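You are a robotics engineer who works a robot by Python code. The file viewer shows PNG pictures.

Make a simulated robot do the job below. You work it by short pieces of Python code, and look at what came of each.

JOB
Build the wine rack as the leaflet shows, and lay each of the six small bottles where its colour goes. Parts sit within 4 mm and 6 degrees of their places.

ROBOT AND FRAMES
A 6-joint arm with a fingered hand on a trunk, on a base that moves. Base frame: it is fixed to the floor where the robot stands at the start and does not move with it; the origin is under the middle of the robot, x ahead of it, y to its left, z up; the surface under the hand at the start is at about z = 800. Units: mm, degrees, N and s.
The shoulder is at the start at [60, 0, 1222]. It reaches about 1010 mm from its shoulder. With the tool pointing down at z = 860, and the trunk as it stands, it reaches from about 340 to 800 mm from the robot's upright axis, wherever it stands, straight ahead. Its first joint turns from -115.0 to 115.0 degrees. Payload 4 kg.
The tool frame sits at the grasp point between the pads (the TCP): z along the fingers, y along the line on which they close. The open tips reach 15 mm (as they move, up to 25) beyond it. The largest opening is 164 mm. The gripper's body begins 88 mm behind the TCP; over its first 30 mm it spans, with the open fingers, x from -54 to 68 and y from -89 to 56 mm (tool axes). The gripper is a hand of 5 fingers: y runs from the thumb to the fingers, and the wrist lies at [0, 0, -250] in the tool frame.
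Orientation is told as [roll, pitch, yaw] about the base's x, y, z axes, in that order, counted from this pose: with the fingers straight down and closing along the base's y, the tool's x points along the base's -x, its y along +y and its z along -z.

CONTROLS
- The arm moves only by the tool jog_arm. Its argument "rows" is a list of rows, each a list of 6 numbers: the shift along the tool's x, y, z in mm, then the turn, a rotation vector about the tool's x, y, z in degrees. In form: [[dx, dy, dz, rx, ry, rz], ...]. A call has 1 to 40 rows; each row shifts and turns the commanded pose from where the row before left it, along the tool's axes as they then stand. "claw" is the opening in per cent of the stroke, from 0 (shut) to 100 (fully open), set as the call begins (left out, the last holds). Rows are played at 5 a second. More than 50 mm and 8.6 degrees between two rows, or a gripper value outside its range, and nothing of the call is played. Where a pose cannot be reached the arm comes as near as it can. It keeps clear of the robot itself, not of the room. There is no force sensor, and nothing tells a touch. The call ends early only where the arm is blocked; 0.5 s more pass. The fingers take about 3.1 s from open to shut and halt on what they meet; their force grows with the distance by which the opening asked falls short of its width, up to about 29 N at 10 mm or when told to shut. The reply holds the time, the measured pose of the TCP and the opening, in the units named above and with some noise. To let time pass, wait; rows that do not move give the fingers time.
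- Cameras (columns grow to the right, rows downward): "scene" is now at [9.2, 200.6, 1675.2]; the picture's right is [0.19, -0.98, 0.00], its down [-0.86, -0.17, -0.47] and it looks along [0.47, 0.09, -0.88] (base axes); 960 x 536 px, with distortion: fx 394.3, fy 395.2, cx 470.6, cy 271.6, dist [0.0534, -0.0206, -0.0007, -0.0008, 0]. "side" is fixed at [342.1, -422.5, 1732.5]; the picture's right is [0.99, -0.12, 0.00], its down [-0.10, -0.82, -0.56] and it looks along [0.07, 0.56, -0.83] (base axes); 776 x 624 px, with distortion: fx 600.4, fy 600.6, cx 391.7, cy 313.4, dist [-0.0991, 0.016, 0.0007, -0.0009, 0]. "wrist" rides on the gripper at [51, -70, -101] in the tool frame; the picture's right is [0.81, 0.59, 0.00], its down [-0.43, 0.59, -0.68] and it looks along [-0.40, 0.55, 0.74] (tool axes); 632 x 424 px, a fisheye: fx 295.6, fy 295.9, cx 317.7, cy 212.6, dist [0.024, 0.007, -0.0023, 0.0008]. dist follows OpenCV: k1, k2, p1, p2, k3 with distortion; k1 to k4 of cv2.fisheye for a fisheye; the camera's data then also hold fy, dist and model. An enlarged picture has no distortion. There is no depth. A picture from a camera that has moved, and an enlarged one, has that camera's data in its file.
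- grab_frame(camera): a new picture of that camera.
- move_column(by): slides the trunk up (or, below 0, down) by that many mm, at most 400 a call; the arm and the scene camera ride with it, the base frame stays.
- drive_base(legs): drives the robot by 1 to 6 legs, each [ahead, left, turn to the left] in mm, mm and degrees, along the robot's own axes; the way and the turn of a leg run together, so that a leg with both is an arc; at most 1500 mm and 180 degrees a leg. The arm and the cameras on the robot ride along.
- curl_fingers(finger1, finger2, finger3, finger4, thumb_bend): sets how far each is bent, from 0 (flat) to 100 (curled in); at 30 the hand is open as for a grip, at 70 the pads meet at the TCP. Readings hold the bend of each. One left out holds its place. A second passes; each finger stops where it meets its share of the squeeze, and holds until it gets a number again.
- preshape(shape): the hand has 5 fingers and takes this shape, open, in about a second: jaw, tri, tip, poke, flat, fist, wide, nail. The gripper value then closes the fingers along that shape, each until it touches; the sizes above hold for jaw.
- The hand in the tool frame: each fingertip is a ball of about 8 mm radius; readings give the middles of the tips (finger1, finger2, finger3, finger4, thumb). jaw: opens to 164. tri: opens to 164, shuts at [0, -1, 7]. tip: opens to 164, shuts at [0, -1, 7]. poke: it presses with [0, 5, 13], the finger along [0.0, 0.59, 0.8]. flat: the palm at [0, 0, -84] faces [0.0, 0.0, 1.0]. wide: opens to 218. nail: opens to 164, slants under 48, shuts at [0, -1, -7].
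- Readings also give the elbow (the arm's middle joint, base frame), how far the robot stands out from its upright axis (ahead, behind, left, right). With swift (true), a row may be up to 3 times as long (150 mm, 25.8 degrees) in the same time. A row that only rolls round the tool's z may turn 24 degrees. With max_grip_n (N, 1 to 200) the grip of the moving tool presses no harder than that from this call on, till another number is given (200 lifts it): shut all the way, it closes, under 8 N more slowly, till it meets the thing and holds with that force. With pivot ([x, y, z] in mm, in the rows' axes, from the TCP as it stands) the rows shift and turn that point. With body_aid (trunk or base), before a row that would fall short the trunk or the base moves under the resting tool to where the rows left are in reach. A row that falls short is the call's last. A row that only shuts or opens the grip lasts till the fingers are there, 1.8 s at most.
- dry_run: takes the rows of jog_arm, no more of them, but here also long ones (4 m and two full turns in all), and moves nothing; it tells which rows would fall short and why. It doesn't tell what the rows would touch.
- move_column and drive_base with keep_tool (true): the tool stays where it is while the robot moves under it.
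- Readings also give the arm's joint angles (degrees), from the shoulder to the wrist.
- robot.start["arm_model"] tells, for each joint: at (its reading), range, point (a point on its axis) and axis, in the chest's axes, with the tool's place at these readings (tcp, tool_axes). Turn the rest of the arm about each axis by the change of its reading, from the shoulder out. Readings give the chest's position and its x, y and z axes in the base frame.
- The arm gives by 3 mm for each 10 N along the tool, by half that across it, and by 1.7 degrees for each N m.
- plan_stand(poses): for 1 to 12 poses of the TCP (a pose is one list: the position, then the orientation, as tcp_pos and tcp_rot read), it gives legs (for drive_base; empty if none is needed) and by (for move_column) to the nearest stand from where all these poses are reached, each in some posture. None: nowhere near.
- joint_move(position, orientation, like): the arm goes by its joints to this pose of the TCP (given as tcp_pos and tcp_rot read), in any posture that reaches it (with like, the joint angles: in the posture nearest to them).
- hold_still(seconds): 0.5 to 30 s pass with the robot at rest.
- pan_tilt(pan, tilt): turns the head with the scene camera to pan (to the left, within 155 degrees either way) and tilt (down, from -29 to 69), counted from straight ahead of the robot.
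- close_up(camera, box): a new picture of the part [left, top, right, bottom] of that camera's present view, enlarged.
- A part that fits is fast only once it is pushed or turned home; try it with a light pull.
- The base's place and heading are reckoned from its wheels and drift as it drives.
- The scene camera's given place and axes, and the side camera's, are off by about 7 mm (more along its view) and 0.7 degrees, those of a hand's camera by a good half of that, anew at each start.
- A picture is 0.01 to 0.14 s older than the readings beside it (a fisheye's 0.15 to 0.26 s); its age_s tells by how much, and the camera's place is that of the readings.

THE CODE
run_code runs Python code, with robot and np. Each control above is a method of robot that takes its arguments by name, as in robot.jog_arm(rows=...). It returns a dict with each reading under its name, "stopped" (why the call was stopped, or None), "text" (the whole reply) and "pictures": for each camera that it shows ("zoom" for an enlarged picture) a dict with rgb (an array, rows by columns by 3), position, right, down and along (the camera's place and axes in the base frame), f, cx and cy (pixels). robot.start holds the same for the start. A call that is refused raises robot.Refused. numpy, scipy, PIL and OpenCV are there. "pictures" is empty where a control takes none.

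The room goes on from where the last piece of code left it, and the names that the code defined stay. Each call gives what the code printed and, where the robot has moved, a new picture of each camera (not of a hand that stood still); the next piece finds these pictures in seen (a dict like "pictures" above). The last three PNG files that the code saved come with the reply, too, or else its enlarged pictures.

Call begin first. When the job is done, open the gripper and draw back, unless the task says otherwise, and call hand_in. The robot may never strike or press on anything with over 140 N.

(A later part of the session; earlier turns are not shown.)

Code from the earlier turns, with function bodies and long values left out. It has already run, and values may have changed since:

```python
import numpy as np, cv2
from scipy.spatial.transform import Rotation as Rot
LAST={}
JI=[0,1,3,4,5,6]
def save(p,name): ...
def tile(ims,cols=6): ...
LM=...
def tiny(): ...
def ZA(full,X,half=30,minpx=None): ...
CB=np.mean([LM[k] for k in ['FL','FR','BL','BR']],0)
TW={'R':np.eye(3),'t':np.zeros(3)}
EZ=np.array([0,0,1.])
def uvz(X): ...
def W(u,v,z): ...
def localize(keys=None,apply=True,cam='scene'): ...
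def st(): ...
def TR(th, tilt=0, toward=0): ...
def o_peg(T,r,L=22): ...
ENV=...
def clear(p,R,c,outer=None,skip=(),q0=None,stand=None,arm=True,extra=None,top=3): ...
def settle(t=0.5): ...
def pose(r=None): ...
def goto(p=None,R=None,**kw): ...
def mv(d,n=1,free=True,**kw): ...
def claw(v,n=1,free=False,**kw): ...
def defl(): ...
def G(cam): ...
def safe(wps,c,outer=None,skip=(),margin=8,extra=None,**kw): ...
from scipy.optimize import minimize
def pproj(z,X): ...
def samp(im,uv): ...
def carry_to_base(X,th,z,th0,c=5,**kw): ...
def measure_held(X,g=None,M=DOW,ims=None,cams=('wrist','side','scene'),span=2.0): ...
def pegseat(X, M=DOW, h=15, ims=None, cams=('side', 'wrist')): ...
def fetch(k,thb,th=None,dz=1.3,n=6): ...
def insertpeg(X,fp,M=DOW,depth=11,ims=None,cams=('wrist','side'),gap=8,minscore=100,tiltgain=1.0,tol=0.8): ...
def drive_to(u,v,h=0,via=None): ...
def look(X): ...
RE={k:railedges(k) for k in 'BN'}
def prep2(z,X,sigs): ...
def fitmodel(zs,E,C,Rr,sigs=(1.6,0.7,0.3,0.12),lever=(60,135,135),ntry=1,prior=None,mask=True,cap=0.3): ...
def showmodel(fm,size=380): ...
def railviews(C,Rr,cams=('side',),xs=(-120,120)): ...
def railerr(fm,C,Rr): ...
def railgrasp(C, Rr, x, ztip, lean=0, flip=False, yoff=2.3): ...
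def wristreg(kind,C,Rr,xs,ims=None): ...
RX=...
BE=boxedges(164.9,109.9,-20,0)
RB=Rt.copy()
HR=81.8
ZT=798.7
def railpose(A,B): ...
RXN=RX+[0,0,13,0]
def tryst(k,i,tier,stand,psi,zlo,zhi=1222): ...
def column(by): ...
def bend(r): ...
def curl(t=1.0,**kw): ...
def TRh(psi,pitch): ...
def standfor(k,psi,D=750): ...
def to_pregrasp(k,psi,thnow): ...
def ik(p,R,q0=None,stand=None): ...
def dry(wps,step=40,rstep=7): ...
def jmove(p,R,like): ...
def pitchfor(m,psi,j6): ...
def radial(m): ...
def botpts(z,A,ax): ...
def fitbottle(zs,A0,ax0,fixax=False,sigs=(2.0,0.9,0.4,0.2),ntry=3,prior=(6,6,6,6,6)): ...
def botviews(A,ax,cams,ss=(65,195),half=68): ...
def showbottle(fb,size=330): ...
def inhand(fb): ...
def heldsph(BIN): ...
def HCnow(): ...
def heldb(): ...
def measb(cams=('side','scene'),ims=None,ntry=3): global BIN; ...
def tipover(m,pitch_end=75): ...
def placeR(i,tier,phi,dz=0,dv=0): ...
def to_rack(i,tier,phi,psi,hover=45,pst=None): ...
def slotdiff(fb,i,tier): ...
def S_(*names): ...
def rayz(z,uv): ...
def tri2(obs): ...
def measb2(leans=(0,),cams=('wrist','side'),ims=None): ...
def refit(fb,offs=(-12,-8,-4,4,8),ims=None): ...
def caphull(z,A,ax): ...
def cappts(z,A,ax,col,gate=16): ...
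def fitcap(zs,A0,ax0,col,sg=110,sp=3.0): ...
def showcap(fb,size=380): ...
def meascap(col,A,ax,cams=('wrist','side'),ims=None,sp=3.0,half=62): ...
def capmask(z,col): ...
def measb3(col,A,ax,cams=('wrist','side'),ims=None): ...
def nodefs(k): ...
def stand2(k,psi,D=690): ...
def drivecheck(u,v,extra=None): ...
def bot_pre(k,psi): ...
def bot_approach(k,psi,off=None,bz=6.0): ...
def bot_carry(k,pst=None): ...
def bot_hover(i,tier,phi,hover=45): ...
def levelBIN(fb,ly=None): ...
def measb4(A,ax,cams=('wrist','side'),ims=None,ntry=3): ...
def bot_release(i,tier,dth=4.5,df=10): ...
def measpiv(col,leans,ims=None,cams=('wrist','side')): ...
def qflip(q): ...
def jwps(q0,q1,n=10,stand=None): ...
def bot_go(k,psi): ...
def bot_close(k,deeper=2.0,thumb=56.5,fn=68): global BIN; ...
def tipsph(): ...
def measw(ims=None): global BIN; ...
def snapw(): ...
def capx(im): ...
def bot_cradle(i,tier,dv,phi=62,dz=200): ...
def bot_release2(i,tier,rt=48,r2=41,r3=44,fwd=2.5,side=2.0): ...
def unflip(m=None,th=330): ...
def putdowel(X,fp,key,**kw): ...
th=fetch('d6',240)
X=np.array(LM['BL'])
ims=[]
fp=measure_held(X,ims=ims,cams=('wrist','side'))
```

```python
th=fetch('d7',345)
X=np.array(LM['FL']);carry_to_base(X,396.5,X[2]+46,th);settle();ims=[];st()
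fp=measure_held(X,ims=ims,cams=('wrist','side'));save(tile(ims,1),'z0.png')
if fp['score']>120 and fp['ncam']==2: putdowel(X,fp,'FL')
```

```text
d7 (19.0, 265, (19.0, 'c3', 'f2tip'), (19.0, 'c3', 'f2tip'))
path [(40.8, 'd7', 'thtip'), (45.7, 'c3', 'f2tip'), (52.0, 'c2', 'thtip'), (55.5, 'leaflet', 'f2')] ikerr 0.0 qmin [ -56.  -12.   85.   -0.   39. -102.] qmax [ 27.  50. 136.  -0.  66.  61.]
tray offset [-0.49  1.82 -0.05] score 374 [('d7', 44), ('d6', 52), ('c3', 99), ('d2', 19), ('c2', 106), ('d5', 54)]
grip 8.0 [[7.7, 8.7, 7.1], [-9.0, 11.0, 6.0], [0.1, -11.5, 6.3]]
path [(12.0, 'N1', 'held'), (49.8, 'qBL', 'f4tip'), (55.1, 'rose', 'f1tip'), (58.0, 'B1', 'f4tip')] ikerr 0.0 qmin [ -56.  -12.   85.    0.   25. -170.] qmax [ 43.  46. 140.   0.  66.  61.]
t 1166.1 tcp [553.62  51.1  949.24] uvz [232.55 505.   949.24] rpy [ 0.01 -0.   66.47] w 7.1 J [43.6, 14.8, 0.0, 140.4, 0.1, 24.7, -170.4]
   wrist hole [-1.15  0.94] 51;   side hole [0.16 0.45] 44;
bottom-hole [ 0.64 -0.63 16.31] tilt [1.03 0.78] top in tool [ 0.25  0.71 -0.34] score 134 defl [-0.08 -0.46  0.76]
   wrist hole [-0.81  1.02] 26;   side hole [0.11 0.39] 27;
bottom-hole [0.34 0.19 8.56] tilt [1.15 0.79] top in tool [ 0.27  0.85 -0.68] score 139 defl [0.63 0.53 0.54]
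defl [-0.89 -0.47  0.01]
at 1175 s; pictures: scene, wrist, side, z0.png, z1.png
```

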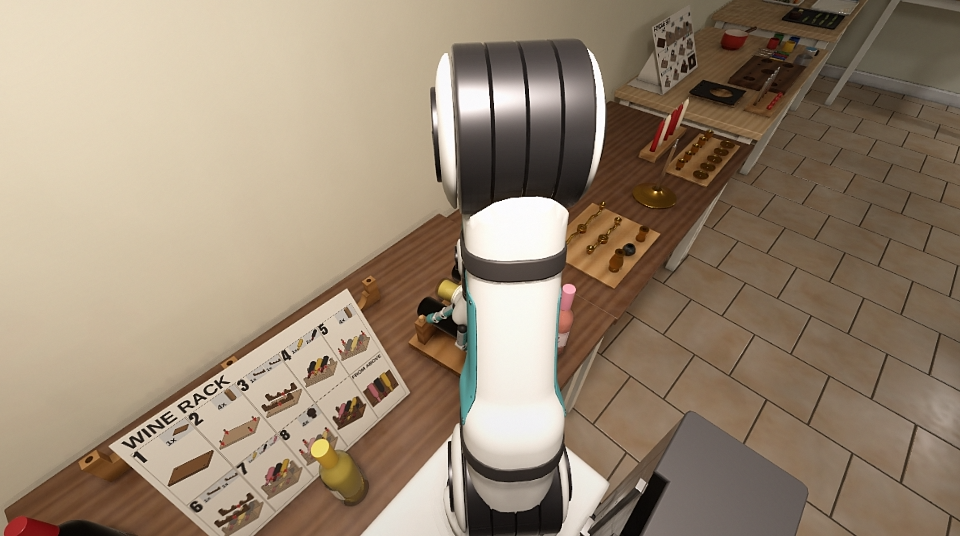

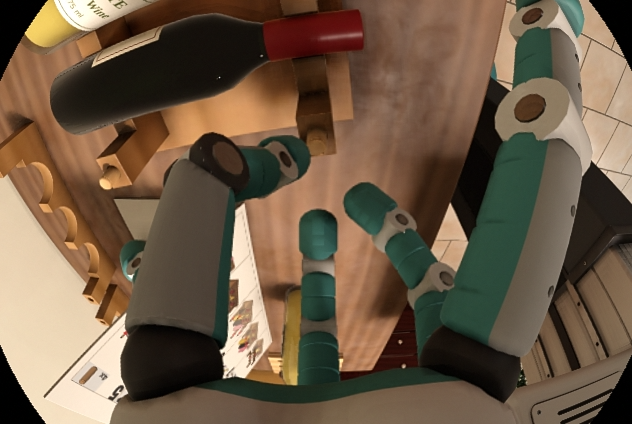

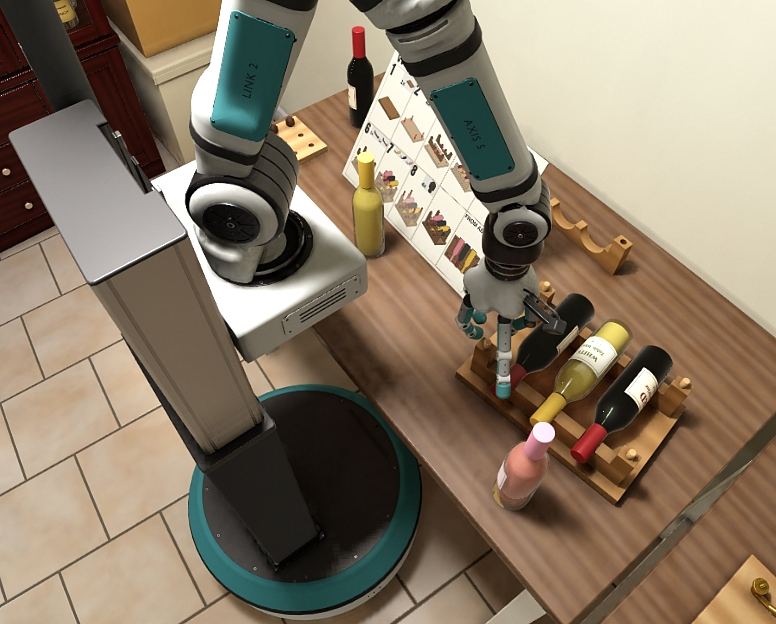

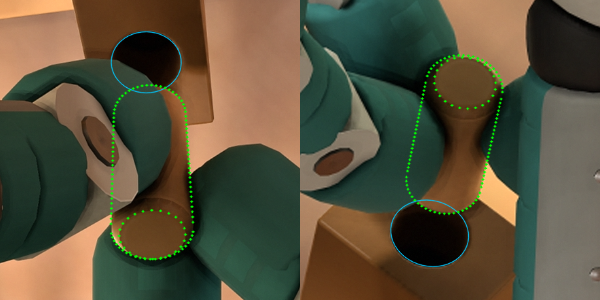

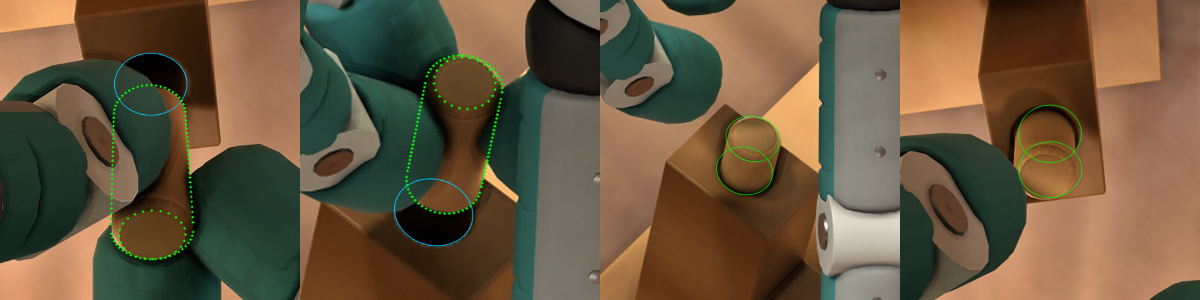

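```python
safe([(X+[0,0,240],TR(380)),(W(120,600,1170),TR(330))],16,135);settle()
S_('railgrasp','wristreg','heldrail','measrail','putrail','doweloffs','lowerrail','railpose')
print(RX.shape,RXN.shape,HR);tiny()
```

```text
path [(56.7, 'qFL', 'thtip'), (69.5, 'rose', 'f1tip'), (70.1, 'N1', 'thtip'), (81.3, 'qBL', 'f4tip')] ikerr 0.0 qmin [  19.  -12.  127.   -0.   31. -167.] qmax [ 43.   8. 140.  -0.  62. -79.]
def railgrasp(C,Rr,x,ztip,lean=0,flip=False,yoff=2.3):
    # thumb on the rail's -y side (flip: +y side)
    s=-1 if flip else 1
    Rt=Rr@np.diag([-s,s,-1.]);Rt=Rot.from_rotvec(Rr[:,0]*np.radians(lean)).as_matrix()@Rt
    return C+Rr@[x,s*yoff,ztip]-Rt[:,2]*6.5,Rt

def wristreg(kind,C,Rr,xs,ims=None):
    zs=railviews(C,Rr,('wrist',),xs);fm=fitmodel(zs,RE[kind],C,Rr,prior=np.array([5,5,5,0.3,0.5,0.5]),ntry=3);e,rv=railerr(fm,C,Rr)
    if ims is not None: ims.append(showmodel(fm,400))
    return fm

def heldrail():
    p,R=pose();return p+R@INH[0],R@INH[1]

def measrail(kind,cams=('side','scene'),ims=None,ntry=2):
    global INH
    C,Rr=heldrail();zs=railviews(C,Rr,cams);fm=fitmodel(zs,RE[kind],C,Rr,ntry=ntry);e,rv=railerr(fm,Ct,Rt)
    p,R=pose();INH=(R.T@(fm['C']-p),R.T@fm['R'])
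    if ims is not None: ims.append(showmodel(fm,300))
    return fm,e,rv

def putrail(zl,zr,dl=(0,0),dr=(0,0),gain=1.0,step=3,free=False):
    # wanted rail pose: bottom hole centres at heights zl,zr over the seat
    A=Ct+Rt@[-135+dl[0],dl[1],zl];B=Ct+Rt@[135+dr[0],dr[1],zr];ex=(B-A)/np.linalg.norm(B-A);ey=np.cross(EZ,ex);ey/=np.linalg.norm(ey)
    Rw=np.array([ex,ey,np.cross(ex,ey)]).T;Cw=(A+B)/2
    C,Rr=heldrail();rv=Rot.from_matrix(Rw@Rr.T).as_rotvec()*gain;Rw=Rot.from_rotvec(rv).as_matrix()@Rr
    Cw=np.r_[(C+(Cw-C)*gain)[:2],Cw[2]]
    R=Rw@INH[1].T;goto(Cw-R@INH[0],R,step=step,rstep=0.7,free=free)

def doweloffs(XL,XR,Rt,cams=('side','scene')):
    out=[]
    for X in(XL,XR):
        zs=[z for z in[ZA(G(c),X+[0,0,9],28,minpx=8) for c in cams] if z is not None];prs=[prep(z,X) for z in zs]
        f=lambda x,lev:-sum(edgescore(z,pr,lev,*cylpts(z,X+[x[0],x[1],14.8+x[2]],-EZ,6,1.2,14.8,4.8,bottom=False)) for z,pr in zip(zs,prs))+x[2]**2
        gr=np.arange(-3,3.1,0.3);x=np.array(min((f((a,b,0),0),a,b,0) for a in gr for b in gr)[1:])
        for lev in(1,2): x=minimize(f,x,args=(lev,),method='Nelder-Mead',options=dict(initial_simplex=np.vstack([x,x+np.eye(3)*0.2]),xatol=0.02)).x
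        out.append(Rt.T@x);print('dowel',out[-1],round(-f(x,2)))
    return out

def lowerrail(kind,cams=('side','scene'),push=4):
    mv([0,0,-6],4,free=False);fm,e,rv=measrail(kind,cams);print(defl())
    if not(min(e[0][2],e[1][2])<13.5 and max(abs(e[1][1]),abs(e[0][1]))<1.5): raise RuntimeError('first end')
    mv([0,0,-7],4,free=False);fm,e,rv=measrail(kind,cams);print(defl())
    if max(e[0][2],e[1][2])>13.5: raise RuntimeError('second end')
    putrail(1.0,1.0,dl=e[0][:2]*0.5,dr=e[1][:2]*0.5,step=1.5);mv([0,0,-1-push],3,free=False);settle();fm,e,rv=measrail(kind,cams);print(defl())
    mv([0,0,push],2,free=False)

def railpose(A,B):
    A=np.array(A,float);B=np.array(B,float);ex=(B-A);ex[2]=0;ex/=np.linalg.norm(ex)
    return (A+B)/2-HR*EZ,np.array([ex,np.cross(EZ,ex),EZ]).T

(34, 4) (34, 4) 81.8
at 1179 s; pictures: scene, wrist, side, t.png
```

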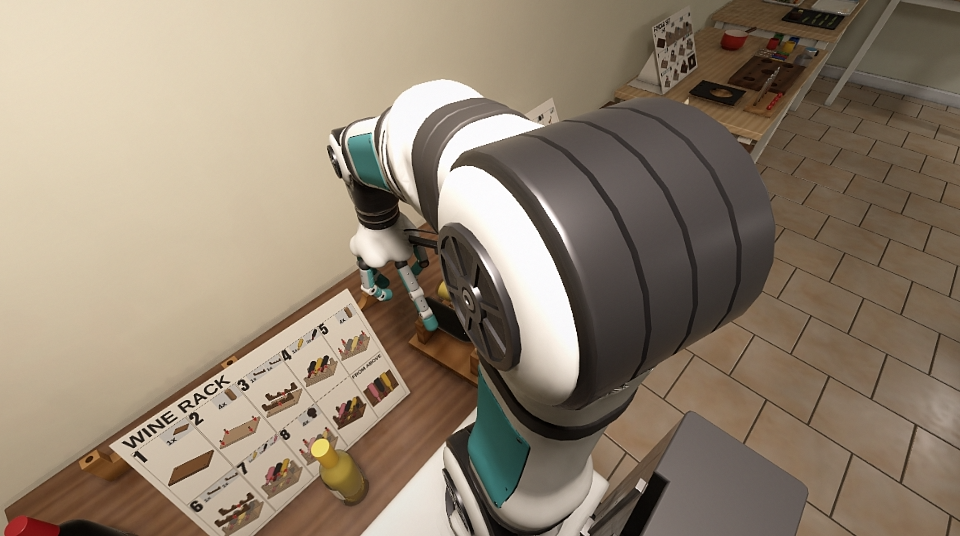

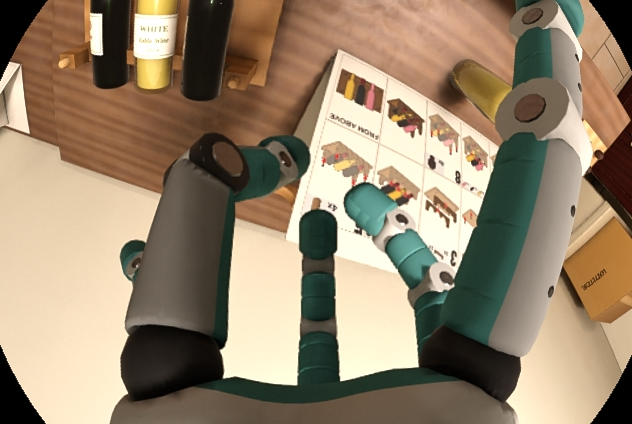

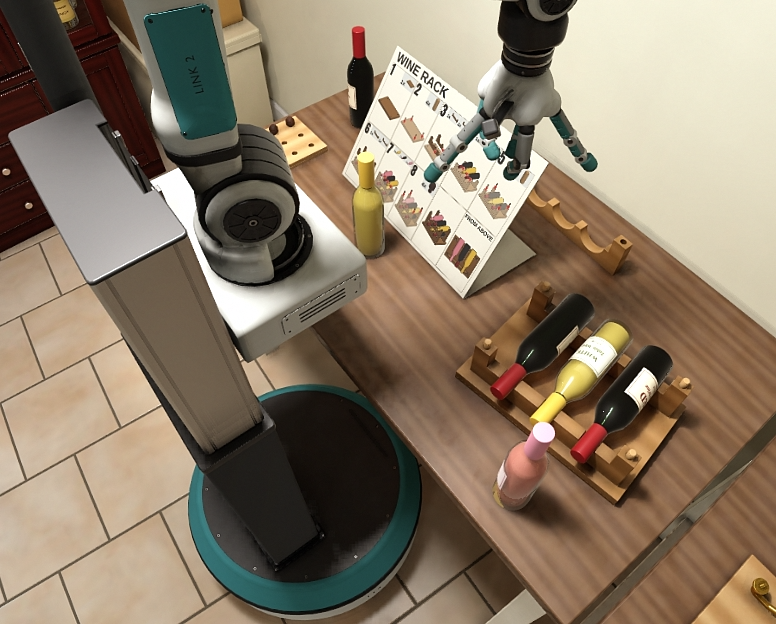

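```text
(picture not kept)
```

```python
for kk in (62,63,64,65,66,71,72,73,74,75): print('##',kk);print(nodefs('code%d'%kk)[:1100])
```

```text
## 62

mv([0,0,2.2],2,free=False);settle()
claw(0,6,max_grip_n=14);print(LAST['grip_width'],LAST['fingertips'],defl())
zs=railviews(C,Rr,('side','scene'));fm=fitmodel(zs,RE['B'],C,Rr);railerr(fm,C,Rr)
mv([0,0,12],6,free=False);settle()
zs=railviews(C+12*EZ,Rr,('side','scene'));fm=fitmodel(zs,RE['B'],C+12*EZ,Rr,ntry=3);railerr(fm,C+12*EZ,Rr);print(LAST['fingertips'],defl())
settle(3)
zs=railviews(C+12*EZ,Rr,('side','scene'));fm=fitmodel(zs,RE['B'],fm['C'],fm['R']);railerr(fm,C+12*EZ,Rr);print(LAST['fingertips'],defl())
w=G('wrist');save(ZA(w,C+off+[0,0,24],40),'z1.png')

## 63

for i in range(3):
    settle(4)
    zs=railviews(C+12*EZ,Rr,('side','scene'));fm=fitmodel(zs,RE['B'],fm['C'],fm['R']);railerr(fm,C+12*EZ,Rr);print(LAST['fingertips'],LAST['grip_width'])
tiny()

## 64

RX=np.array([[x,-2,z,13] for x in np.arange(-140,141,20) for z in(4,-16)]+[[s*137,-2,z,15] for s in(-1,1) for z in(-35,-52)],float)
del ENV['B1'];LMold={k:LM.pop(k) for k in['B1L','B1R']}
p,R=pose();INH=(R.T@(fm['C']-p),R.T@fm['R']);print(INH[0])
Ct,Rt=railpose(BH['BL']+80*EZ,BH['BR']+80*EZ);Rg=Rt@np.diag([-1,1,-1.])
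pt=Ct+[0,0,30]-Rg@INH[0]
wps=[(p+[0,0,30],R),(np.r_[p[:2],1095],R),(np.r_[pt[:2],1095],Rg),(pt+[0,0,15],Rg)]
ssafe(wps,15,110,extra=RX,margin=8);settle();st()
look(Ct);localize(keys=['N1L','N1R','B2R']);ims=[];fm,e,rv=measrail('B',ims=ims,ntry=4);save(tile(ims,1),'z1.png')

## 65

ims=[]
putrail(24,27,dl=(0.3,0),dr=(0.3,0),step=5);settle();fm,e,rv=measrail('B')
putrail(18,22,dl=(0.3,0),dr=(0.3,0),gain=0.8);settle();fm,e,rv=measrail('B',ims=ims)
save(tile(ims,1),'z1.png')

## 66

mv([0,0,-6],4,free=False);fm,e,rv=measrail('B');print(defl())
if e[0][2]<13.5 and abs(e[1][1])<1.3:
    mv([0,0,-6],4,free=False);fm,e,rv=measrail('B');print(defl())
    if max(e[0][2],e[1][2])<13.5:
        putrail(1.5,1.5,dl=e[0][:2]*0.5,dr=e[1][:2]*0.5,step=1.5);settle();ims=[];fm,e,rv=measrail('B',ims=ims);print(defl());save(tile(ims,1),'z1.png')

## 71

HR=81.8;ZT=798.7
for k in 'BN':
    E=railedges(k);z_=E[0][:,2];E[0][:,2]=np.where(z_>0.01,z_+1.8,0);RE[k]=E
ENV['table']=lambda X:sdbox(X,W(900,665,ZT-20),0,[1490,345,20])
safe([(W(330,570,1110),TR(306))],50,50);upd(robot.preshape(shape='tri'));claw(24,3)
Ct,Rt=railpose(BH['BL']+HR*EZ,BH['BR']+HR*EZ);fm=seatcheck('B')
C,Rr=railpose(LM['N1L'],LM['N1R']);pg,Rg=railgrasp(C,Rr,0,22.5,yoff=2.5);print(clear(pg,Rg,24,135,top=4)[0])
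safe([(W(0,430,1130),TR(285)),(np.r_[pg[:2],1120],Rg),(pg+[0,0,45],Rg)],24,135);settle()
ims=[];fw=wristreg('N',C,Rr,(-100,-10),ims);off=(fw['C']+fw['R']@[0,0,22])-(C+Rr@[0,0,22]);print(uvz(off));save(tile(ims,1),'z1.png')

## 72

Ct,Rt=railpose(BH['FL']+HR*EZ,BH['FR']+HR*EZ);DO=doweloffs(BH['FL'],BH['FR'],Rt)
goto(pg+off+[0,0,30],Rg,step=6);goto(pg+off,Rg,step=4);settle()
claw(0,6,max_grip_n=14);print(LAST['grip_width'],LAST['fingertips'],defl())
mv([0,0,15],6,free=False);settle()
del ENV['N1'];LMold.update({k:LM.pop(k) for k in['N1L','N1R']})
fw=wristreg('N',C+off+15*EZ,Rr,(-100,-10));p,R=pose();INH=(R.T@(fw['C']-p),R.T@fw['R']);print(INH[0],LAST['fingertips']);tiny()

## 73

RXN=RX+[0,0,13,0];p,R=pose();Rg=Rt@np.diag([-1,1,-1.]);pt=Ct+[0,0,45]-Rg@INH[0]
wps=[(np.r_[p[:2],1110],R),(W(100,440,1110),TR(275)),(np.r_[pt[:2],1110],Rg),(pt,Rg)]
ssafe(wps,15,110,extra=RXN,margin=8);settle();st()
ims=[];fm,e,rv=measrail('N',ims=ims,ntry=4)
putrail(24,27,dl=DO[0][:2],dr=DO[1][:2],step=5);settle();fm,e,rv=measrail('N')
putrail(18.5,22,dl=DO[0][:2],dr=DO[1][:2],gain=0.8);settle();fm,e,rv=measrail('N',ims=ims)
save(tile(ims[1:],1),'z1.png')

## 74

lowerrail('N')
claw(26,2,max_grip_n=200);mv([0,0,12],3,free=False);mv([0,0,80],6)
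ENV['N1']=o_rail(BH['FL']+HR*EZ,BH['FR']+HR*EZ);ENV.pop('pFL');ENV.pop('pFR')
safe([(np.r_[pose()[0][:2],1130],pose()[1]),(W(120,440,1150),TR(275))],26,135);settle()
fb=basefit();fm=seatcheck('N');print('rail on base',[fb['R'].T@(fm['C']+fm['R']@[x,0,0]-fb['C']) for x in(-135,135)]);save(showmodel(fm,300),'z1.png')

## 75

setbase(fb)
rackmarks();LM.pop('N2L');LM.pop('N2R');LM.pop('B2L');localize()
safe([(W(300,480,1150),TR(330))],26,135);ims=[]
for cur in [dict(finger1=0,finger4=0,finger2=50,finger3=50,thumb_bend=50),dict(finger1=15,finger4=22),dict(finger1=85,finger4=85),dict(finger1=100,finger4=100)]:
    r=upd(robot.curl_fingers(**cur));settle(1.5);print(cur,LAST['bend'],LAST['fingertips'],LAST['grip_width'])
    p,R=pose()
    if cur['finger1']>50: ims.append(cv2.resize(ZA(G('side'),p-R[:,2]*30,85)['rgb'],(524,424)));ims.append(grab('wrist')['rgb'])
save(tile(ims,2),'z1.png')
at 1179 s; pictures: none, as the robot has not moved
```

```python
RL={'B2':(W(-57.5,883.6,880.5),np.r_[LM['B2R'][:2],880.5]),'N2':(W(-418,914.7,880.5),W(-147.8,917.4,880.5))}
print(uvz(LM['B2R']))
for nm,zt in(('B2',10.8),('N2',22.5)):
    C,Rr=railpose(*RL[nm]);pg,Rg=railgrasp(C,Rr,0,zt,yoff=2.5);print(nm,uvz(pg),clear(pg,Rg,24,135,arm=False,top=4)[0])
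    for su in ((100,200,300) if nm=='B2' else(-283,-150)):
        for sv in(200,260):
            for tz in(1218,1300,1380):
                o,q,e=clear(pg,Rg,24,135,q0=[0,45,0,80,0,55,0],stand=(su,sv,0,tz),skip=('table',nm),top=2)
                q2,e2=ik(pg+[0,0,300],Rg,q,(su,sv,0,tz))
                print(' ',su,sv,tz,o,q[JI].round(),round(e,1),q2[JI].round(),round(e2,1))
```

```text
[211.48 880.39 880.91]
B2 [ 77.02 884.49 816.  ] [(1.3, 'table', 'f2tip'), (4.9, 'B2', 'f3tip'), (19.3, 'leaflet', 'cam'), (78.9, 'wall', 'f2')]
  100 200 1218 [(19.3, 'leaflet', 'cam'), (78.9, 'wall', 'f2')] [-2. 63. 76. -0. 41.  3.] 0.0 [-2. 36. 76. -0. 68.  3.] 0.0
  100 200 1300 [(19.3, 'leaflet', 'cam'), (78.9, 'wall', 'f2')] [-2. 74. 69. -0. 38.  3.] 0.0 [-2. 41. 80. -0. 59.  3.] 0.0
  100 200 1380 [(19.3, 'leaflet', 'cam'), (78.9, 'wall', 'f2')] [-2. 86. 58. -0. 36.  3.] 0.0 [-2. 48. 81. -0. 51.  3.] 0.0
  100 260 1218 [(19.3, 'leaflet', 'cam'), (78.9, 'wall', 'f2')] [-2. 56. 91. -0. 33.  3.] 0.0 [-2. 26. 91. -0. 62.  3.] 0.0
  100 260 1300 [(19.3, 'leaflet', 'cam'), (78.9, 'wall', 'f2')] [-2. 67. 85. -0. 28.  3.] 0.0 [-2. 32. 95. -0. 53.  3.] 0.0
  100 260 1380 [(19.3, 'leaflet', 'cam'), (78.9, 'wall', 'f2')] [-2. 79. 75. -0. 26.  3.] 0.0 [-2. 40. 96. -0. 45.  3.] 0.0
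  200 200 1218 [(19.3, 'leaflet', 'cam'), (78.9, 'wall', 'f2')] [-11.  64.  73.  -0.  43.  12.] 0.0 [-11.  38.  73.  -0.  69.  12.] 0.0
  200 200 1300 [(19.3, 'leaflet', 'cam'), (78.9, 'wall', 'f2')] [-11.  75.  65.  -0.  40.  12.] 0.0 [-11.  43.  77.  -0.  60.  12.] 0.0
  200 200 1380 [(19.3, 'leaflet', 'cam'), (78.9, 'wall', 'f2')] [-11.  88.  54.  -0.  39.  12.] 0.0 [-11.  49.  78.  -0.  53.  12.] 0.0
  200 260 1218 [(19.3, 'leaflet', 'cam'), (78.9, 'wall', 'f2')] [-12.  57.  88.  -0.  35.  13.] 0.0 [-12.  28.  88.  -0.  64.  13.] 0.0
  200 260 1300 [(19.3, 'leaflet', 'cam'), (78.9, 'wall', 'f2')] [-12.  68.  82.  -0.  30.  13.] 0.0 [-12.  34.  92.  -0.  54.  13.] 0.0
  200 260 1380 [(19.3, 'leaflet', 'cam'), (78.9, 'wall', 'f2')] [-12.  80.  72.  -0.  28.  13.] 0.0 [-12.  41.  93.  -0.  46.  13.] 0.0
  300 200 1218 [(19.3, 'leaflet', 'cam'), (78.9, 'wall', 'f2')] [-20.  68.  65.  -0.  47.  20.] 0.0 [-20.  43.  65.  -0.  72.  20.] 0.0
  300 200 1300 [(19.3, 'leaflet', 'cam'), (78.9, 'wall', 'f2')] [-20.  79.  56.  -0.  44.  20.] 0.0 [-20.  47.  69.  -0.  64.  20.] 0.0
  300 200 1380 [(19.3, 'leaflet', 'cam'), (78.9, 'wall', 'f2')] [-20.  93.  42.  -0.  45.  20.] 0.0 [-20.  54.  70.  -0.  56.  20.] 0.0
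  300 260 1218 [(19.3, 'leaflet', 'cam'), (78.9, 'wall', 'f2')] [-22.  61.  81.  -0.  39.  22.] 0.0 [-22.  33.  81.  -0.  66.  22.] 0.0
  300 260 1300 [(19.3, 'leaflet', 'cam'), (78.9, 'wall', 'f2')] [-22.  71.  74.  -0.  35.  22.] 0.0 [-22.  38.  85.  -0.  57.  22.] 0.0
  300 260 1380 [(19.3, 'leaflet', 'cam'), (78.9, 'wall', 'f2')] [-22.  83.  64.  -0.  33.  22.] 0.0 [-22.  45.  86.  -0.  49.  22.] 0.0
N2 [-282.92  918.55  827.7 ] [(4.9, 'N2', 'f2tip'), (13.0, 'table', 'f2tip'), (44.9, 'wall', 'f3'), (47.5, 'leaflet', 'cam')]
  -283 200 1218 [(44.9, 'wall', 'f3'), (47.5, 'leaflet', 'cam')] [-0. 66. 67. -0. 47. -0.] 0.0 [-0. 41. 66. -0. 73. -0.] 0.0
  -283 200 1300 [(44.9, 'wall', 'f3'), (47.5, 'leaflet', 'cam')] [-0. 77. 59. -0. 44. -0.] 0.0 [-0. 46. 70. -0. 64. -0.] 0.0
  -283 200 1380 [(44.9, 'wall', 'f3'), (47.5, 'leaflet', 'cam')] [-0. 90. 47. -0. 44. -0.] 0.0 [-0. 52. 72. -0. 57. -0.] 0.0
  -283 260 1218 [(44.9, 'wall', 'f3'), (47.5, 'leaflet', 'cam')] [-0. 58. 84. -0. 38. -0.] 0.0 [-0. 31. 83. -0. 67. -0.] 0.0
  -283 260 1300 [(44.9, 'wall', 'f3'), (47.5, 'leaflet', 'cam')] [-0. 69. 78. -0. 34. -0.] 0.0 [-0. 36. 87. -0. 57. -0.] 0.0
  -283 260 1380 [(44.9, 'wall', 'f3'), (47.5, 'leaflet', 'cam')] [-0. 80. 68. -0. 32. -0.] 0.0 [-0. 43. 88. -0. 49. -0.] 0.0
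  -150 200 1218 [(44.9, 'wall', 'f3'), (47.5, 'leaflet', 'cam')] [-12.  68.  63.  -0.  49.  11.] 0.0 [-12.  44.  61.  -0.  75.  11.] 0.0
  -150 200 1300 [(44.9, 'wall', 'f3'), (47.5, 'leaflet', 'cam')] [-11.  79.  54.  -0.  46.  11.] 0.0 [-12.  48.  66.  -0.  66.  11.] 0.0
  -150 200 1380 [(44.9, 'wall', 'f3'), (47.5, 'leaflet', 'cam')] [-11.  93.  40.  -0.  47.  11.] 0.0 [-12.  54.  67.  -0.  58.  11.] 0.0
  -150 260 1218 [(44.9, 'wall', 'f3'), (47.5, 'leaflet', 'cam')] [-13.  60.  80.  -0.  40.  12.] 0.0 [-13.  33.  79.  -0.  68.  12.] 0.0
  -150 260 1300 [(44.9, 'wall', 'f3'), (47.5, 'leaflet', 'cam')] [-13.  71.  74.  -0.  36.  12.] 0.0 [-13.  38.  83.  -0.  59.  12.] 0.0
  -150 260 1380 [(44.9, 'wall', 'f3'), (47.5, 'leaflet', 'cam')] [-13.  82.  64.  -0.  34.  12.] 0.0 [-13.  45.  84.  -0.  51.  12.] 0.0
at 1179 s; pictures: none, as the robot has not moved
```

```python
src='''
def rackE(tiers):
    P=[list(a) for a in BE]
    for t,kinds in enumerate(tiers):
        for kind in kinds:
            E=RE[kind];off=np.array([0,80.1*(1 if kind=='B' else -1),HR*t]);top=t==len(tiers)-1 or kind not in tiers[t+1]
            ok=(np.abs(E[0][:,0])>119)&(top|(E[0][:,2]<HR-0.5))
            for j in range(4): P[j]+=list(E[j][ok]+(off if j==0 else 0))
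    return [np.array(a) for a in P]
def localize2(tiers,apply=True,span=14,ims=None,cam='scene'):
    E=rackE(tiers);f=G(cam);zs=[]
    for sx in(-1,1):
        for sy in(-1,1):
            z=ZA(f,CB+RB@[sx*140,sy*85,HR*len(tiers)*0.55],62+18*len(tiers),minpx=8)
            if z is not None: zs.append(z)
    D=[]
    for z in zs:
        P=E[0]@RB.T+CB;v=z['position']-P;v/=np.linalg.norm(v,axis=1)[:,None]
        vis=(((E[2]@RB.T)*v).sum(1)>0.05)|(((E[3]@RB.T)*v).sum(1)>0.05);uv=pproj(z,P);H,Wd=z['rgb'].shape[:2]
        vis&=(uv[:,0]>25)&(uv[:,0]<Wd-25)&(uv[:,1]>25)&(uv[:,1]<H-25)
        if vis.sum()>10: D.append((z,prep2(z,P[vis].mean(0),(1.2,0.6,0.3,0.15)),E[0][vis]@RB.T,E[1][vis]@RB.T))
    def sc(x,lev,det=False):
        Q=Rot.from_rotvec([0,0,x[2]/150]).as_matrix();s=[]
        for z,pr,P0,T0 in D:
            P=P0@Q.T+CB+[x[0],x[1],0];a=pproj(z,P);t=pproj(z,P+T0@Q.T)-a;t/=np.linalg.norm(t,axis=1)[:,None]+1e-9
            gx,gy=pr[0][lev];g=np.linalg.norm(samp(gx,a)*t[:,1:]-samp(gy,a)*t[:,:1],axis=1);s.append((np.tanh(g/0.3)*samp(pr[1],a)).sum())
        return [int(a) for a in s] if det else -sum(s)
    gr=np.arange(-span,span+.1,1.4);C=sorted((sc((a,b,0),0),a,b,0) for a in gr for b in gr);B=[]
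    for c in C[:4]:
        x=np.array(c[1:])
        for lev in range(4): x=minimize(sc,x,args=(lev,),method='Nelder-Mead',options=dict(initial_simplex=np.vstack([x,x+np.eye(3)*[1.2,.6,.3,.2][lev]]),xatol=0.03,fatol=0.1)).x
        B.append((sc(x,3),tuple(x)))
    s,x=min(B);x=np.array(x);print('localize2',cam,'rack seen at',uvz([x[0],x[1],0])[:2],'rot',round(np.degrees(x[2]/150),2),sc(x,3,True),[len(d[2]) for d in D],[round(-b[0]) for b in B])
    Q=Rot.from_rotvec([0,0,x[2]/150]).as_matrix()
    if ims is not None: ims.append(showmodel(dict(D=[(z,pr,P0,T0) for z,pr,P0,T0 in D],R=Q,C=CB+[x[0],x[1],0]),300))
    if apply and cam=='scene':
        R=Q.T;t=CB-R@(CB+[x[0],x[1],0]);TW['R']=R@TW['R'];TW['t']=R@TW['t']+t
    return x
'''
open('lib14.py','w').write(src);exec(src)
ims=[];localize2(['BN'],cam='side',span=3,ims=ims)
claw(24,2);drivecheck(110,200);drive_to(110,200);look(CB+[0,0,60]);column(45)
goto(W(40,620,1190),TR(280));settle();localize2(['BN'],ims=ims,apply=False);localize(keys=['B2R'],apply=False)
save(tile(ims,1),'z1.png')
```

```text
localize2 side rack seen at [-0.06  0.08] rot 0.01 [291, 159, 308, 119] [365, 362, 362, 312] [879, 879, 879, 879]
drive clearance (100.3, 'leaflet', 'f4tip')
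robot (array([111.38, 203.48]), np.float64(0.17927074388909503)) None
localize2 scene rack seen at [ 1.18 -1.44] rot -0.15 [383, 188, 40, 55] [496, 395, 393, 400] [668, 667, 667, 668]
localize: too few []
at 1188 s; pictures: scene, wrist, side, z1.png
```

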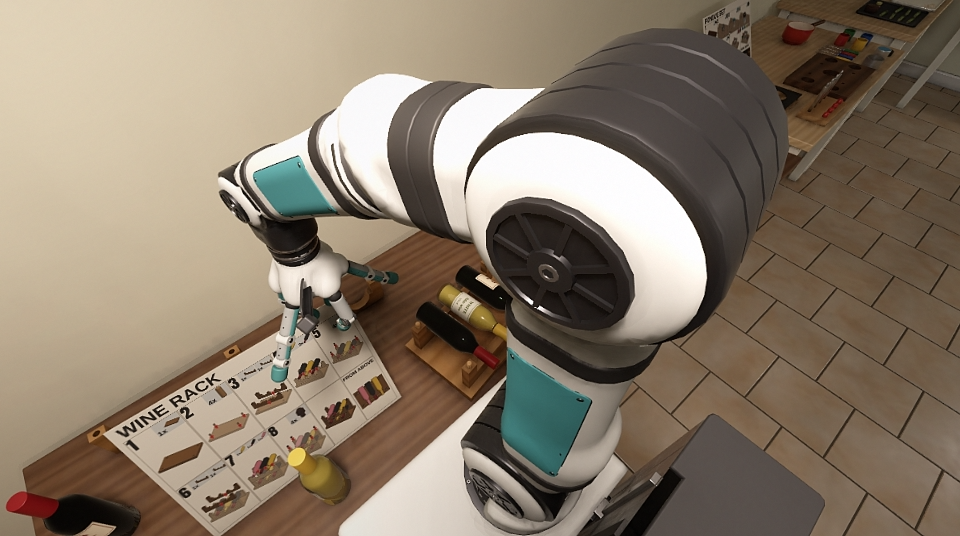

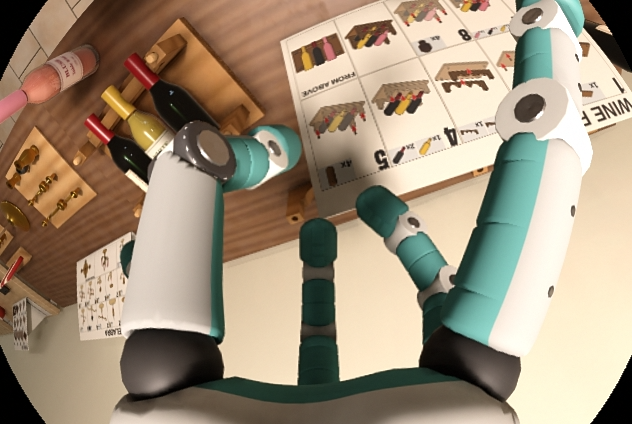

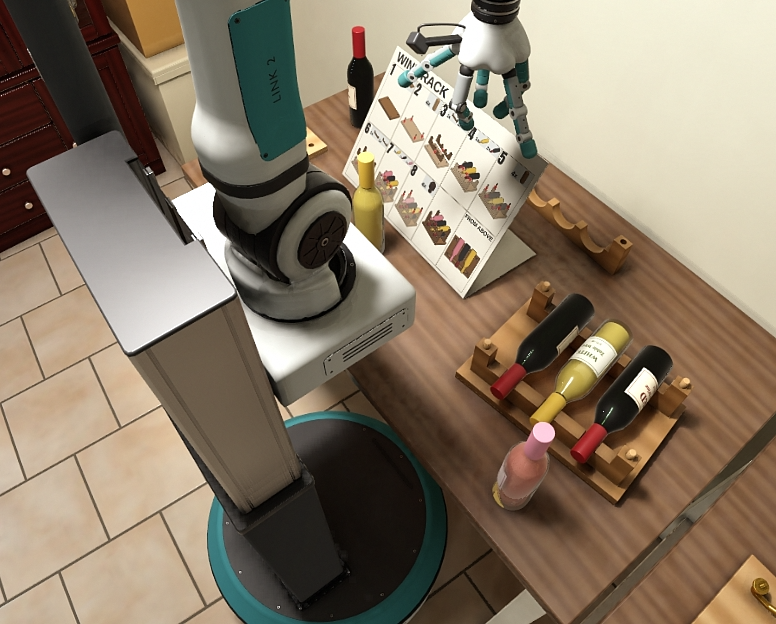

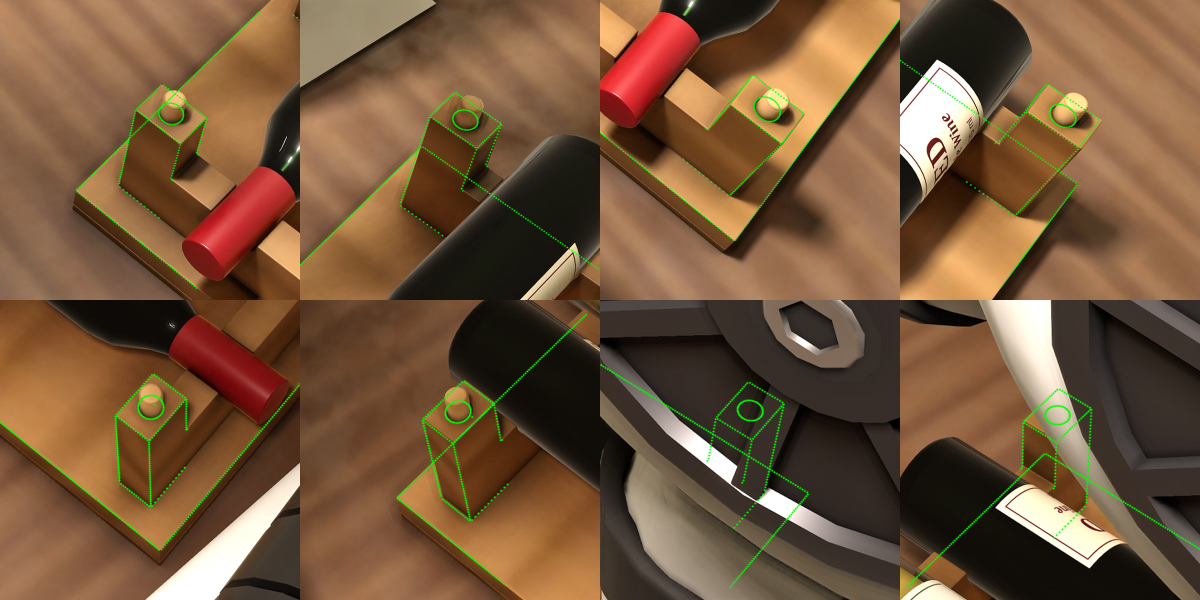

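```python
localize2(['BN'],span=3)
C,Rr=railpose(*RL['B2']);C[2]=ZT;pg,Rg=railgrasp(C,Rr,0,12,yoff=2.3)
safe([(np.r_[pg[:2],1170],Rg),(pg+[0,0,150],Rg)],24,135,margin=12);settle()
zs=railviews(C,Rr,('side','scene','wrist'));fm=fitmodel(zs,RE['B'],C,Rr,ntry=3,prior=np.array([5,5,5,0.3,0.5,3]));railerr(fm,C,Rr);a=showmodel(fm,260)
safe([(pg+[0,0,60],Rg)],24,135,margin=12,step=15);settle()
ims=[];fw=wristreg('B',fm['C'],fm['R'],(-100,-10),ims);off=(fw['C']+fw['R']@[0,0,12])-(C+Rr@[0,0,12]);print(uvz(off));save(a,'z0.png');save(tile(ims,1),'z1.png')
```

```text
localize2 scene rack seen at [ 1.19 -1.43] rot -0.15 [383, 188, 40, 55] [496, 395, 393, 400] [667, 667, 667, 667]
path [(42.3, 'leaflet', 'cam'), (79.1, 'wall', 'f2'), (90.3, 'B2', 'f4tip'), (139.6, 'N2', 'f1tip')] ikerr 0.0 qmin [-10.  -2.  77.  -0.  48.   1.] qmax [ -3.  50. 124.  -0.  69.   4.]
L [-1.19 -1.44  0.61] R [-1.2   0.48 -0.23] roll,pitch,yaw [-0.11  0.18  0.41] [('side', 38, 263), ('side', 226, 315), ('scene', 8, 276), ('scene', 47, 272), ('wrist', 167, 239), ('wrist', 37, 271)] [525, 525, 525]
path [(15.9, 'B2', 'f1tip'), (28.5, 'leaflet', 'cam'), (62.5, 'table', 'f2tip'), (78.7, 'wall', 'f2')] ikerr 0.0 qmin [-3. 52. 79. -0. 41.  4.] qmax [-3. 60. 82. -0. 46.  4.]
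L [0.61 0.64 0.42] R [0.61 0.26 0.01] roll,pitch,yaw [ 0.06  0.09 -0.08] [('wrist', 172, 278), ('wrist', 107, 200)] [280, 280, 280]
[-0.53 -0.01  0.4 ]
at 1195 s; pictures: scene, wrist, side, z0.png, z1.png
```

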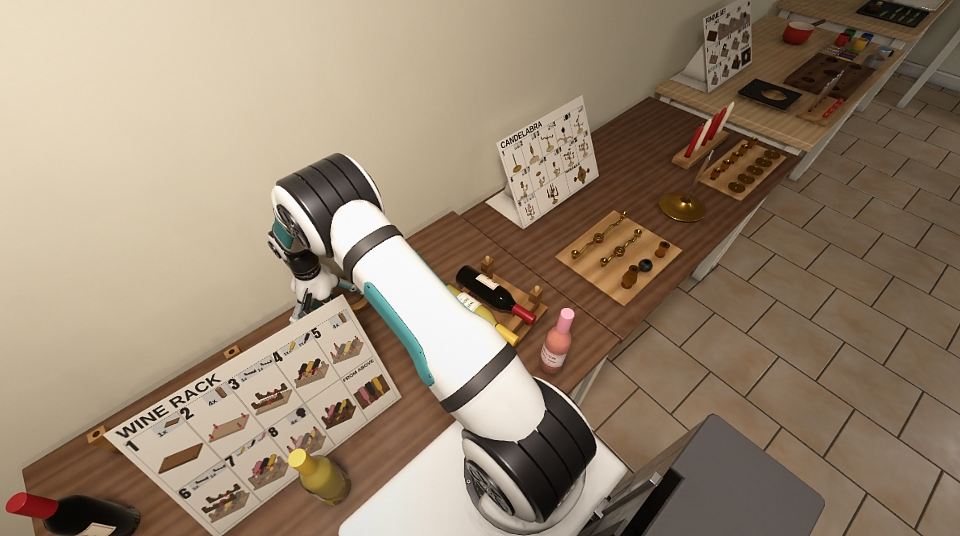

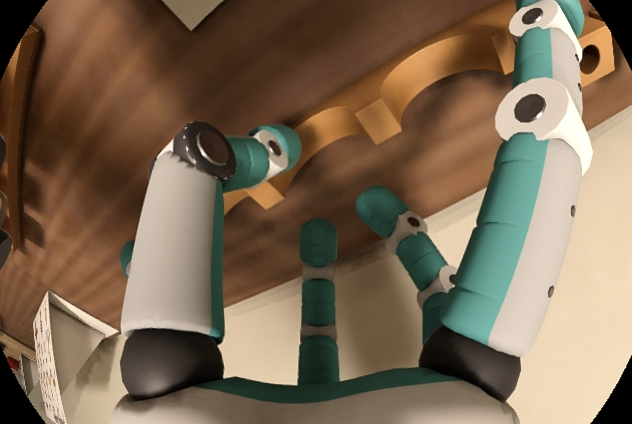

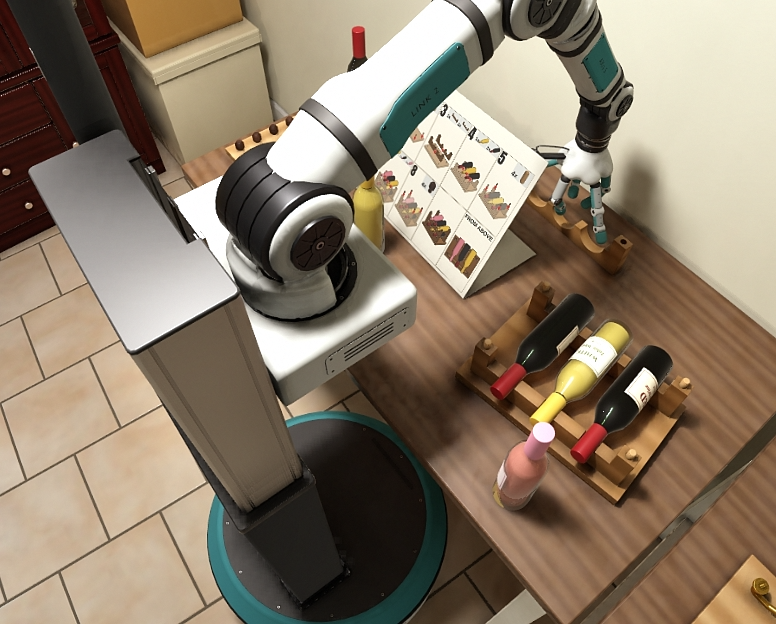

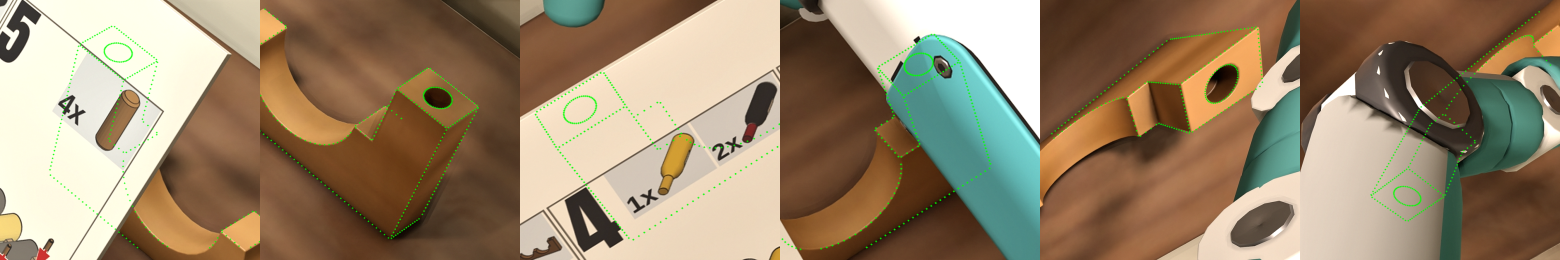

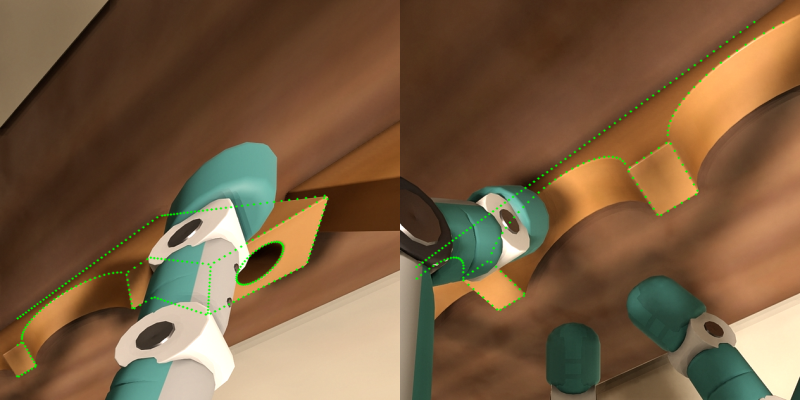

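```python
print(nodefs('code61')[:900])
pg,Rg=railgrasp(fw['C'],fw['R'],0,12,yoff=2.3);Rg=railgrasp(fm['C'],railpose(fw['C']+fw['R']@[-135,0,80],fw['C']+fw['R']@[135,0,80])[1],0,12)[1]
goto(pg+[0,0,30],Rg,step=6);goto(pg+[0,0,3],Rg,step=4);settle();print(defl(),LAST['fingertips'])
for i in range(5):
    mv([0,0,-1.5],1,free=False);settle();d=defl();print(round(pose()[0][2]-6.5-ZT,1),d,[t[2] for t in LAST['fingertips']])
    if d[2]>1.7: break
tiny()
```

```text
claw(24,2,max_grip_n=200);settle()
zs=railviews(C2,Rr,('side','scene'));fm=fitmodel(zs,RE['B'],fm['C'],Rr);railerr(fm,C2,Rr)
A,B=fm['C']+fm['R']@[-135.1,0,80],fm['C']+fm['R']@[135.1,0,80];A[2]=B[2]=880.5
LM['B1L'],LM['B1R']=list(A),list(B);ENV['B1']=o_rail(A,B);C,Rr=railpose(A,B)
pg,Rg=railgrasp(C,Rr,0,9.5,yoff=1.5)
print(clear(pg,Rg,24,135,top=4)[0],uvz(pose()[0]-pg))
goto(pg+off+[0,0,7],Rg,step=6,rstep=1);settle()
fw=wristreg('B',C,Rr,(-100,-10));off=(fw['C']+fw['R']@[0,0,10])-(C+Rr@[0,0,10]);print(uvz(off))
goto(pg+off+[0,0,3],Rg,step=2);settle()
for i in range(4):
    mv([0,0,-1.5],2,free=False);settle()
    fw=wristreg('B',C+off,Rr,(-100,-10));print('cmd tip z',round(pose()[0][2]-6.5-off[2]-800.5,1),'by camera',round(pose()[0][2]-6.5-fw['C'][2],1),defl(),LAST['fingertips'][4])
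w=G('wrist');save(ZA(w,C+off+[0,0,12],40),'z1.png')

[ 0.09 -1.3  -0.2 ] [[112.6, -36.4, -11.4], [16.4, 21.9, 7.9], [-16.4, 21.6, 6.9], [-107.1, -33.8, -5.4], [0.4, -27.1, 6.4]]
13.8 [-0.84  1.01  0.7 ] [-11.4, 7.9, 6.9, -5.4, 6.4]
12.3 [-0.09  0.27  0.3 ] [-11.4, 7.9, 6.9, -5.4, 6.4]
10.8 [0.18 0.36 0.7 ] [-11.4, 7.9, 6.9, -5.4, 6.4]
9.3 [ 0.03 -0.13  0.2 ] [-11.4, 7.0, 6.9, -5.4, 6.7]
7.8 [ 0.03 -0.13  1.5 ] [-11.4, 7.4, 6.9, -5.4, 6.7]
at 1204 s; pictures: scene, wrist, side, t.png
```

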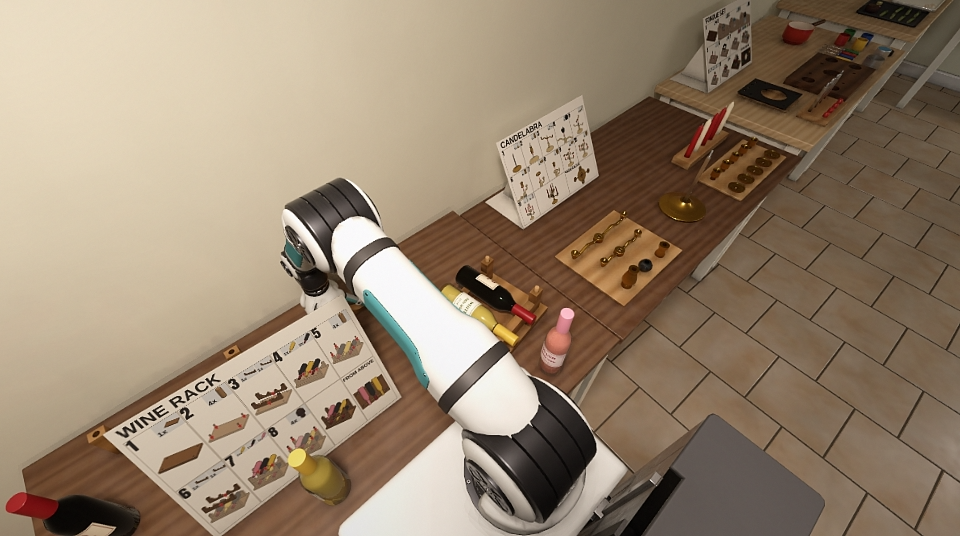

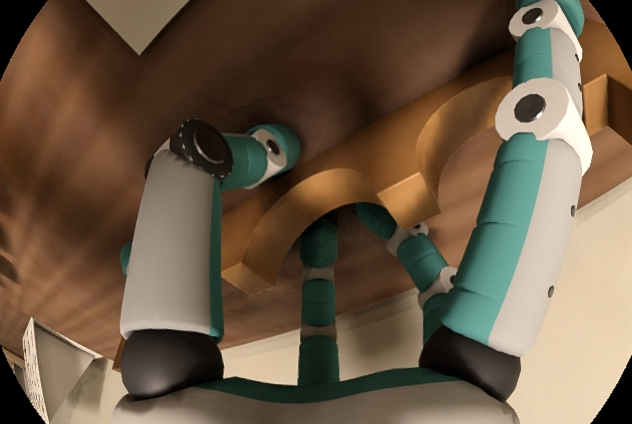

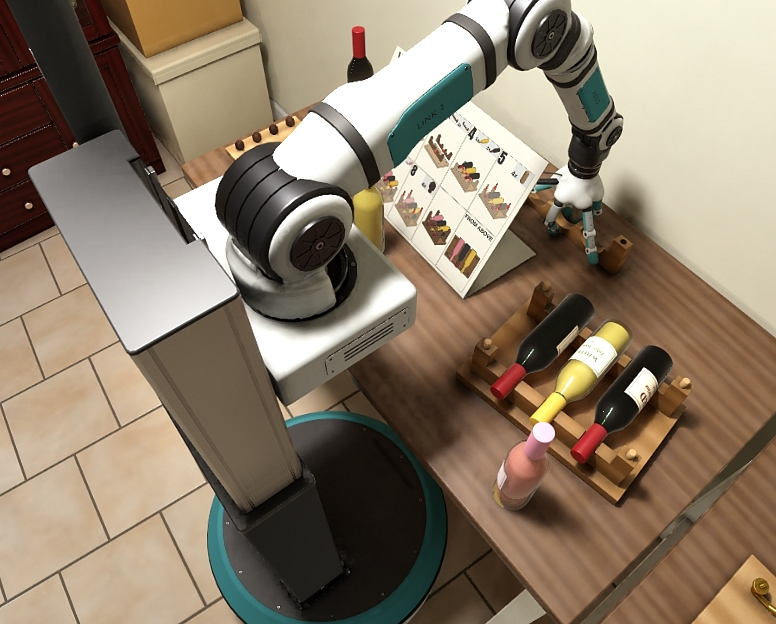

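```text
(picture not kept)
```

```python
mv([0,0,2.5],2,free=False);settle()
claw(0,6,max_grip_n=14);print(LAST['grip_width'],LAST['fingertips'],defl())
mv([0,0,12],6,free=False);settle()
C=fw['C'].copy();Rr=fw['R'].copy();f=dict(C=C+12*EZ,R=Rr)
for i in range(3):
    zs=railviews(f['C'],f['R'],('wrist',),(-100,-10))+railviews(f['C'],f['R'],('side',),(120,));f=fitmodel(zs,RE['B'],f['C'],f['R'],ntry=2);railerr(f,C+12*EZ,Rr);print(LAST['fingertips'])
    if i<2: settle(3.5)
save(showmodel(f,380),'z1.png')
```

```text
22.7 [[99.6, -31.6, 1.2], [8.4, 14.8, 6.6], [-8.9, 14.3, 5.9], [-99.3, -31.5, 0.2], [-0.5, -16.3, 6.3]] [ 0.71 -1.63  0.5 ]
L [-0.23  0.4  -0.5 ] R [-0.23  0.09  0.57] roll,pitch,yaw [ 1.43 -0.23 -0.06] [('wrist', 160, 238), ('wrist', 101, 230), ('side', 208, 315)] [470, 470]
[[89.4, -29.0, 4.2], [10.8, 13.4, 6.0], [-9.9, 13.4, 6.3], [-89.3, -28.9, 4.8], [-0.3, -18.6, 6.2]]
L [-0.31 -0.36 -0.17] R [-0.31  0.38 -0.03] roll,pitch,yaw [ 1.41 -0.03  0.16] [('wrist', 160, 235), ('wrist', 101, 232), ('side', 211, 317)] [473, 473]
[[89.4, -29.0, 4.2], [10.5, 13.8, 5.7], [-9.9, 13.4, 6.3], [-89.3, -28.9, 4.8], [0.0, -18.2, 6.4]]
L [-0.1   0.69 -0.94] R [-0.11 -0.59  0.6 ] roll,pitch,yaw [ 0.63 -0.33 -0.27] [('wrist', 159, 235), ('wrist', 99, 234), ('side', 207, 314)] [466, 466]
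[[89.4, -29.0, 4.2], [10.5, 13.8, 5.7], [-10.9, 13.1, 6.2], [-89.3, -28.9, 4.8], [0.1, -18.4, 5.9]]
at 1216 s; pictures: scene, wrist, side, z1.png
```

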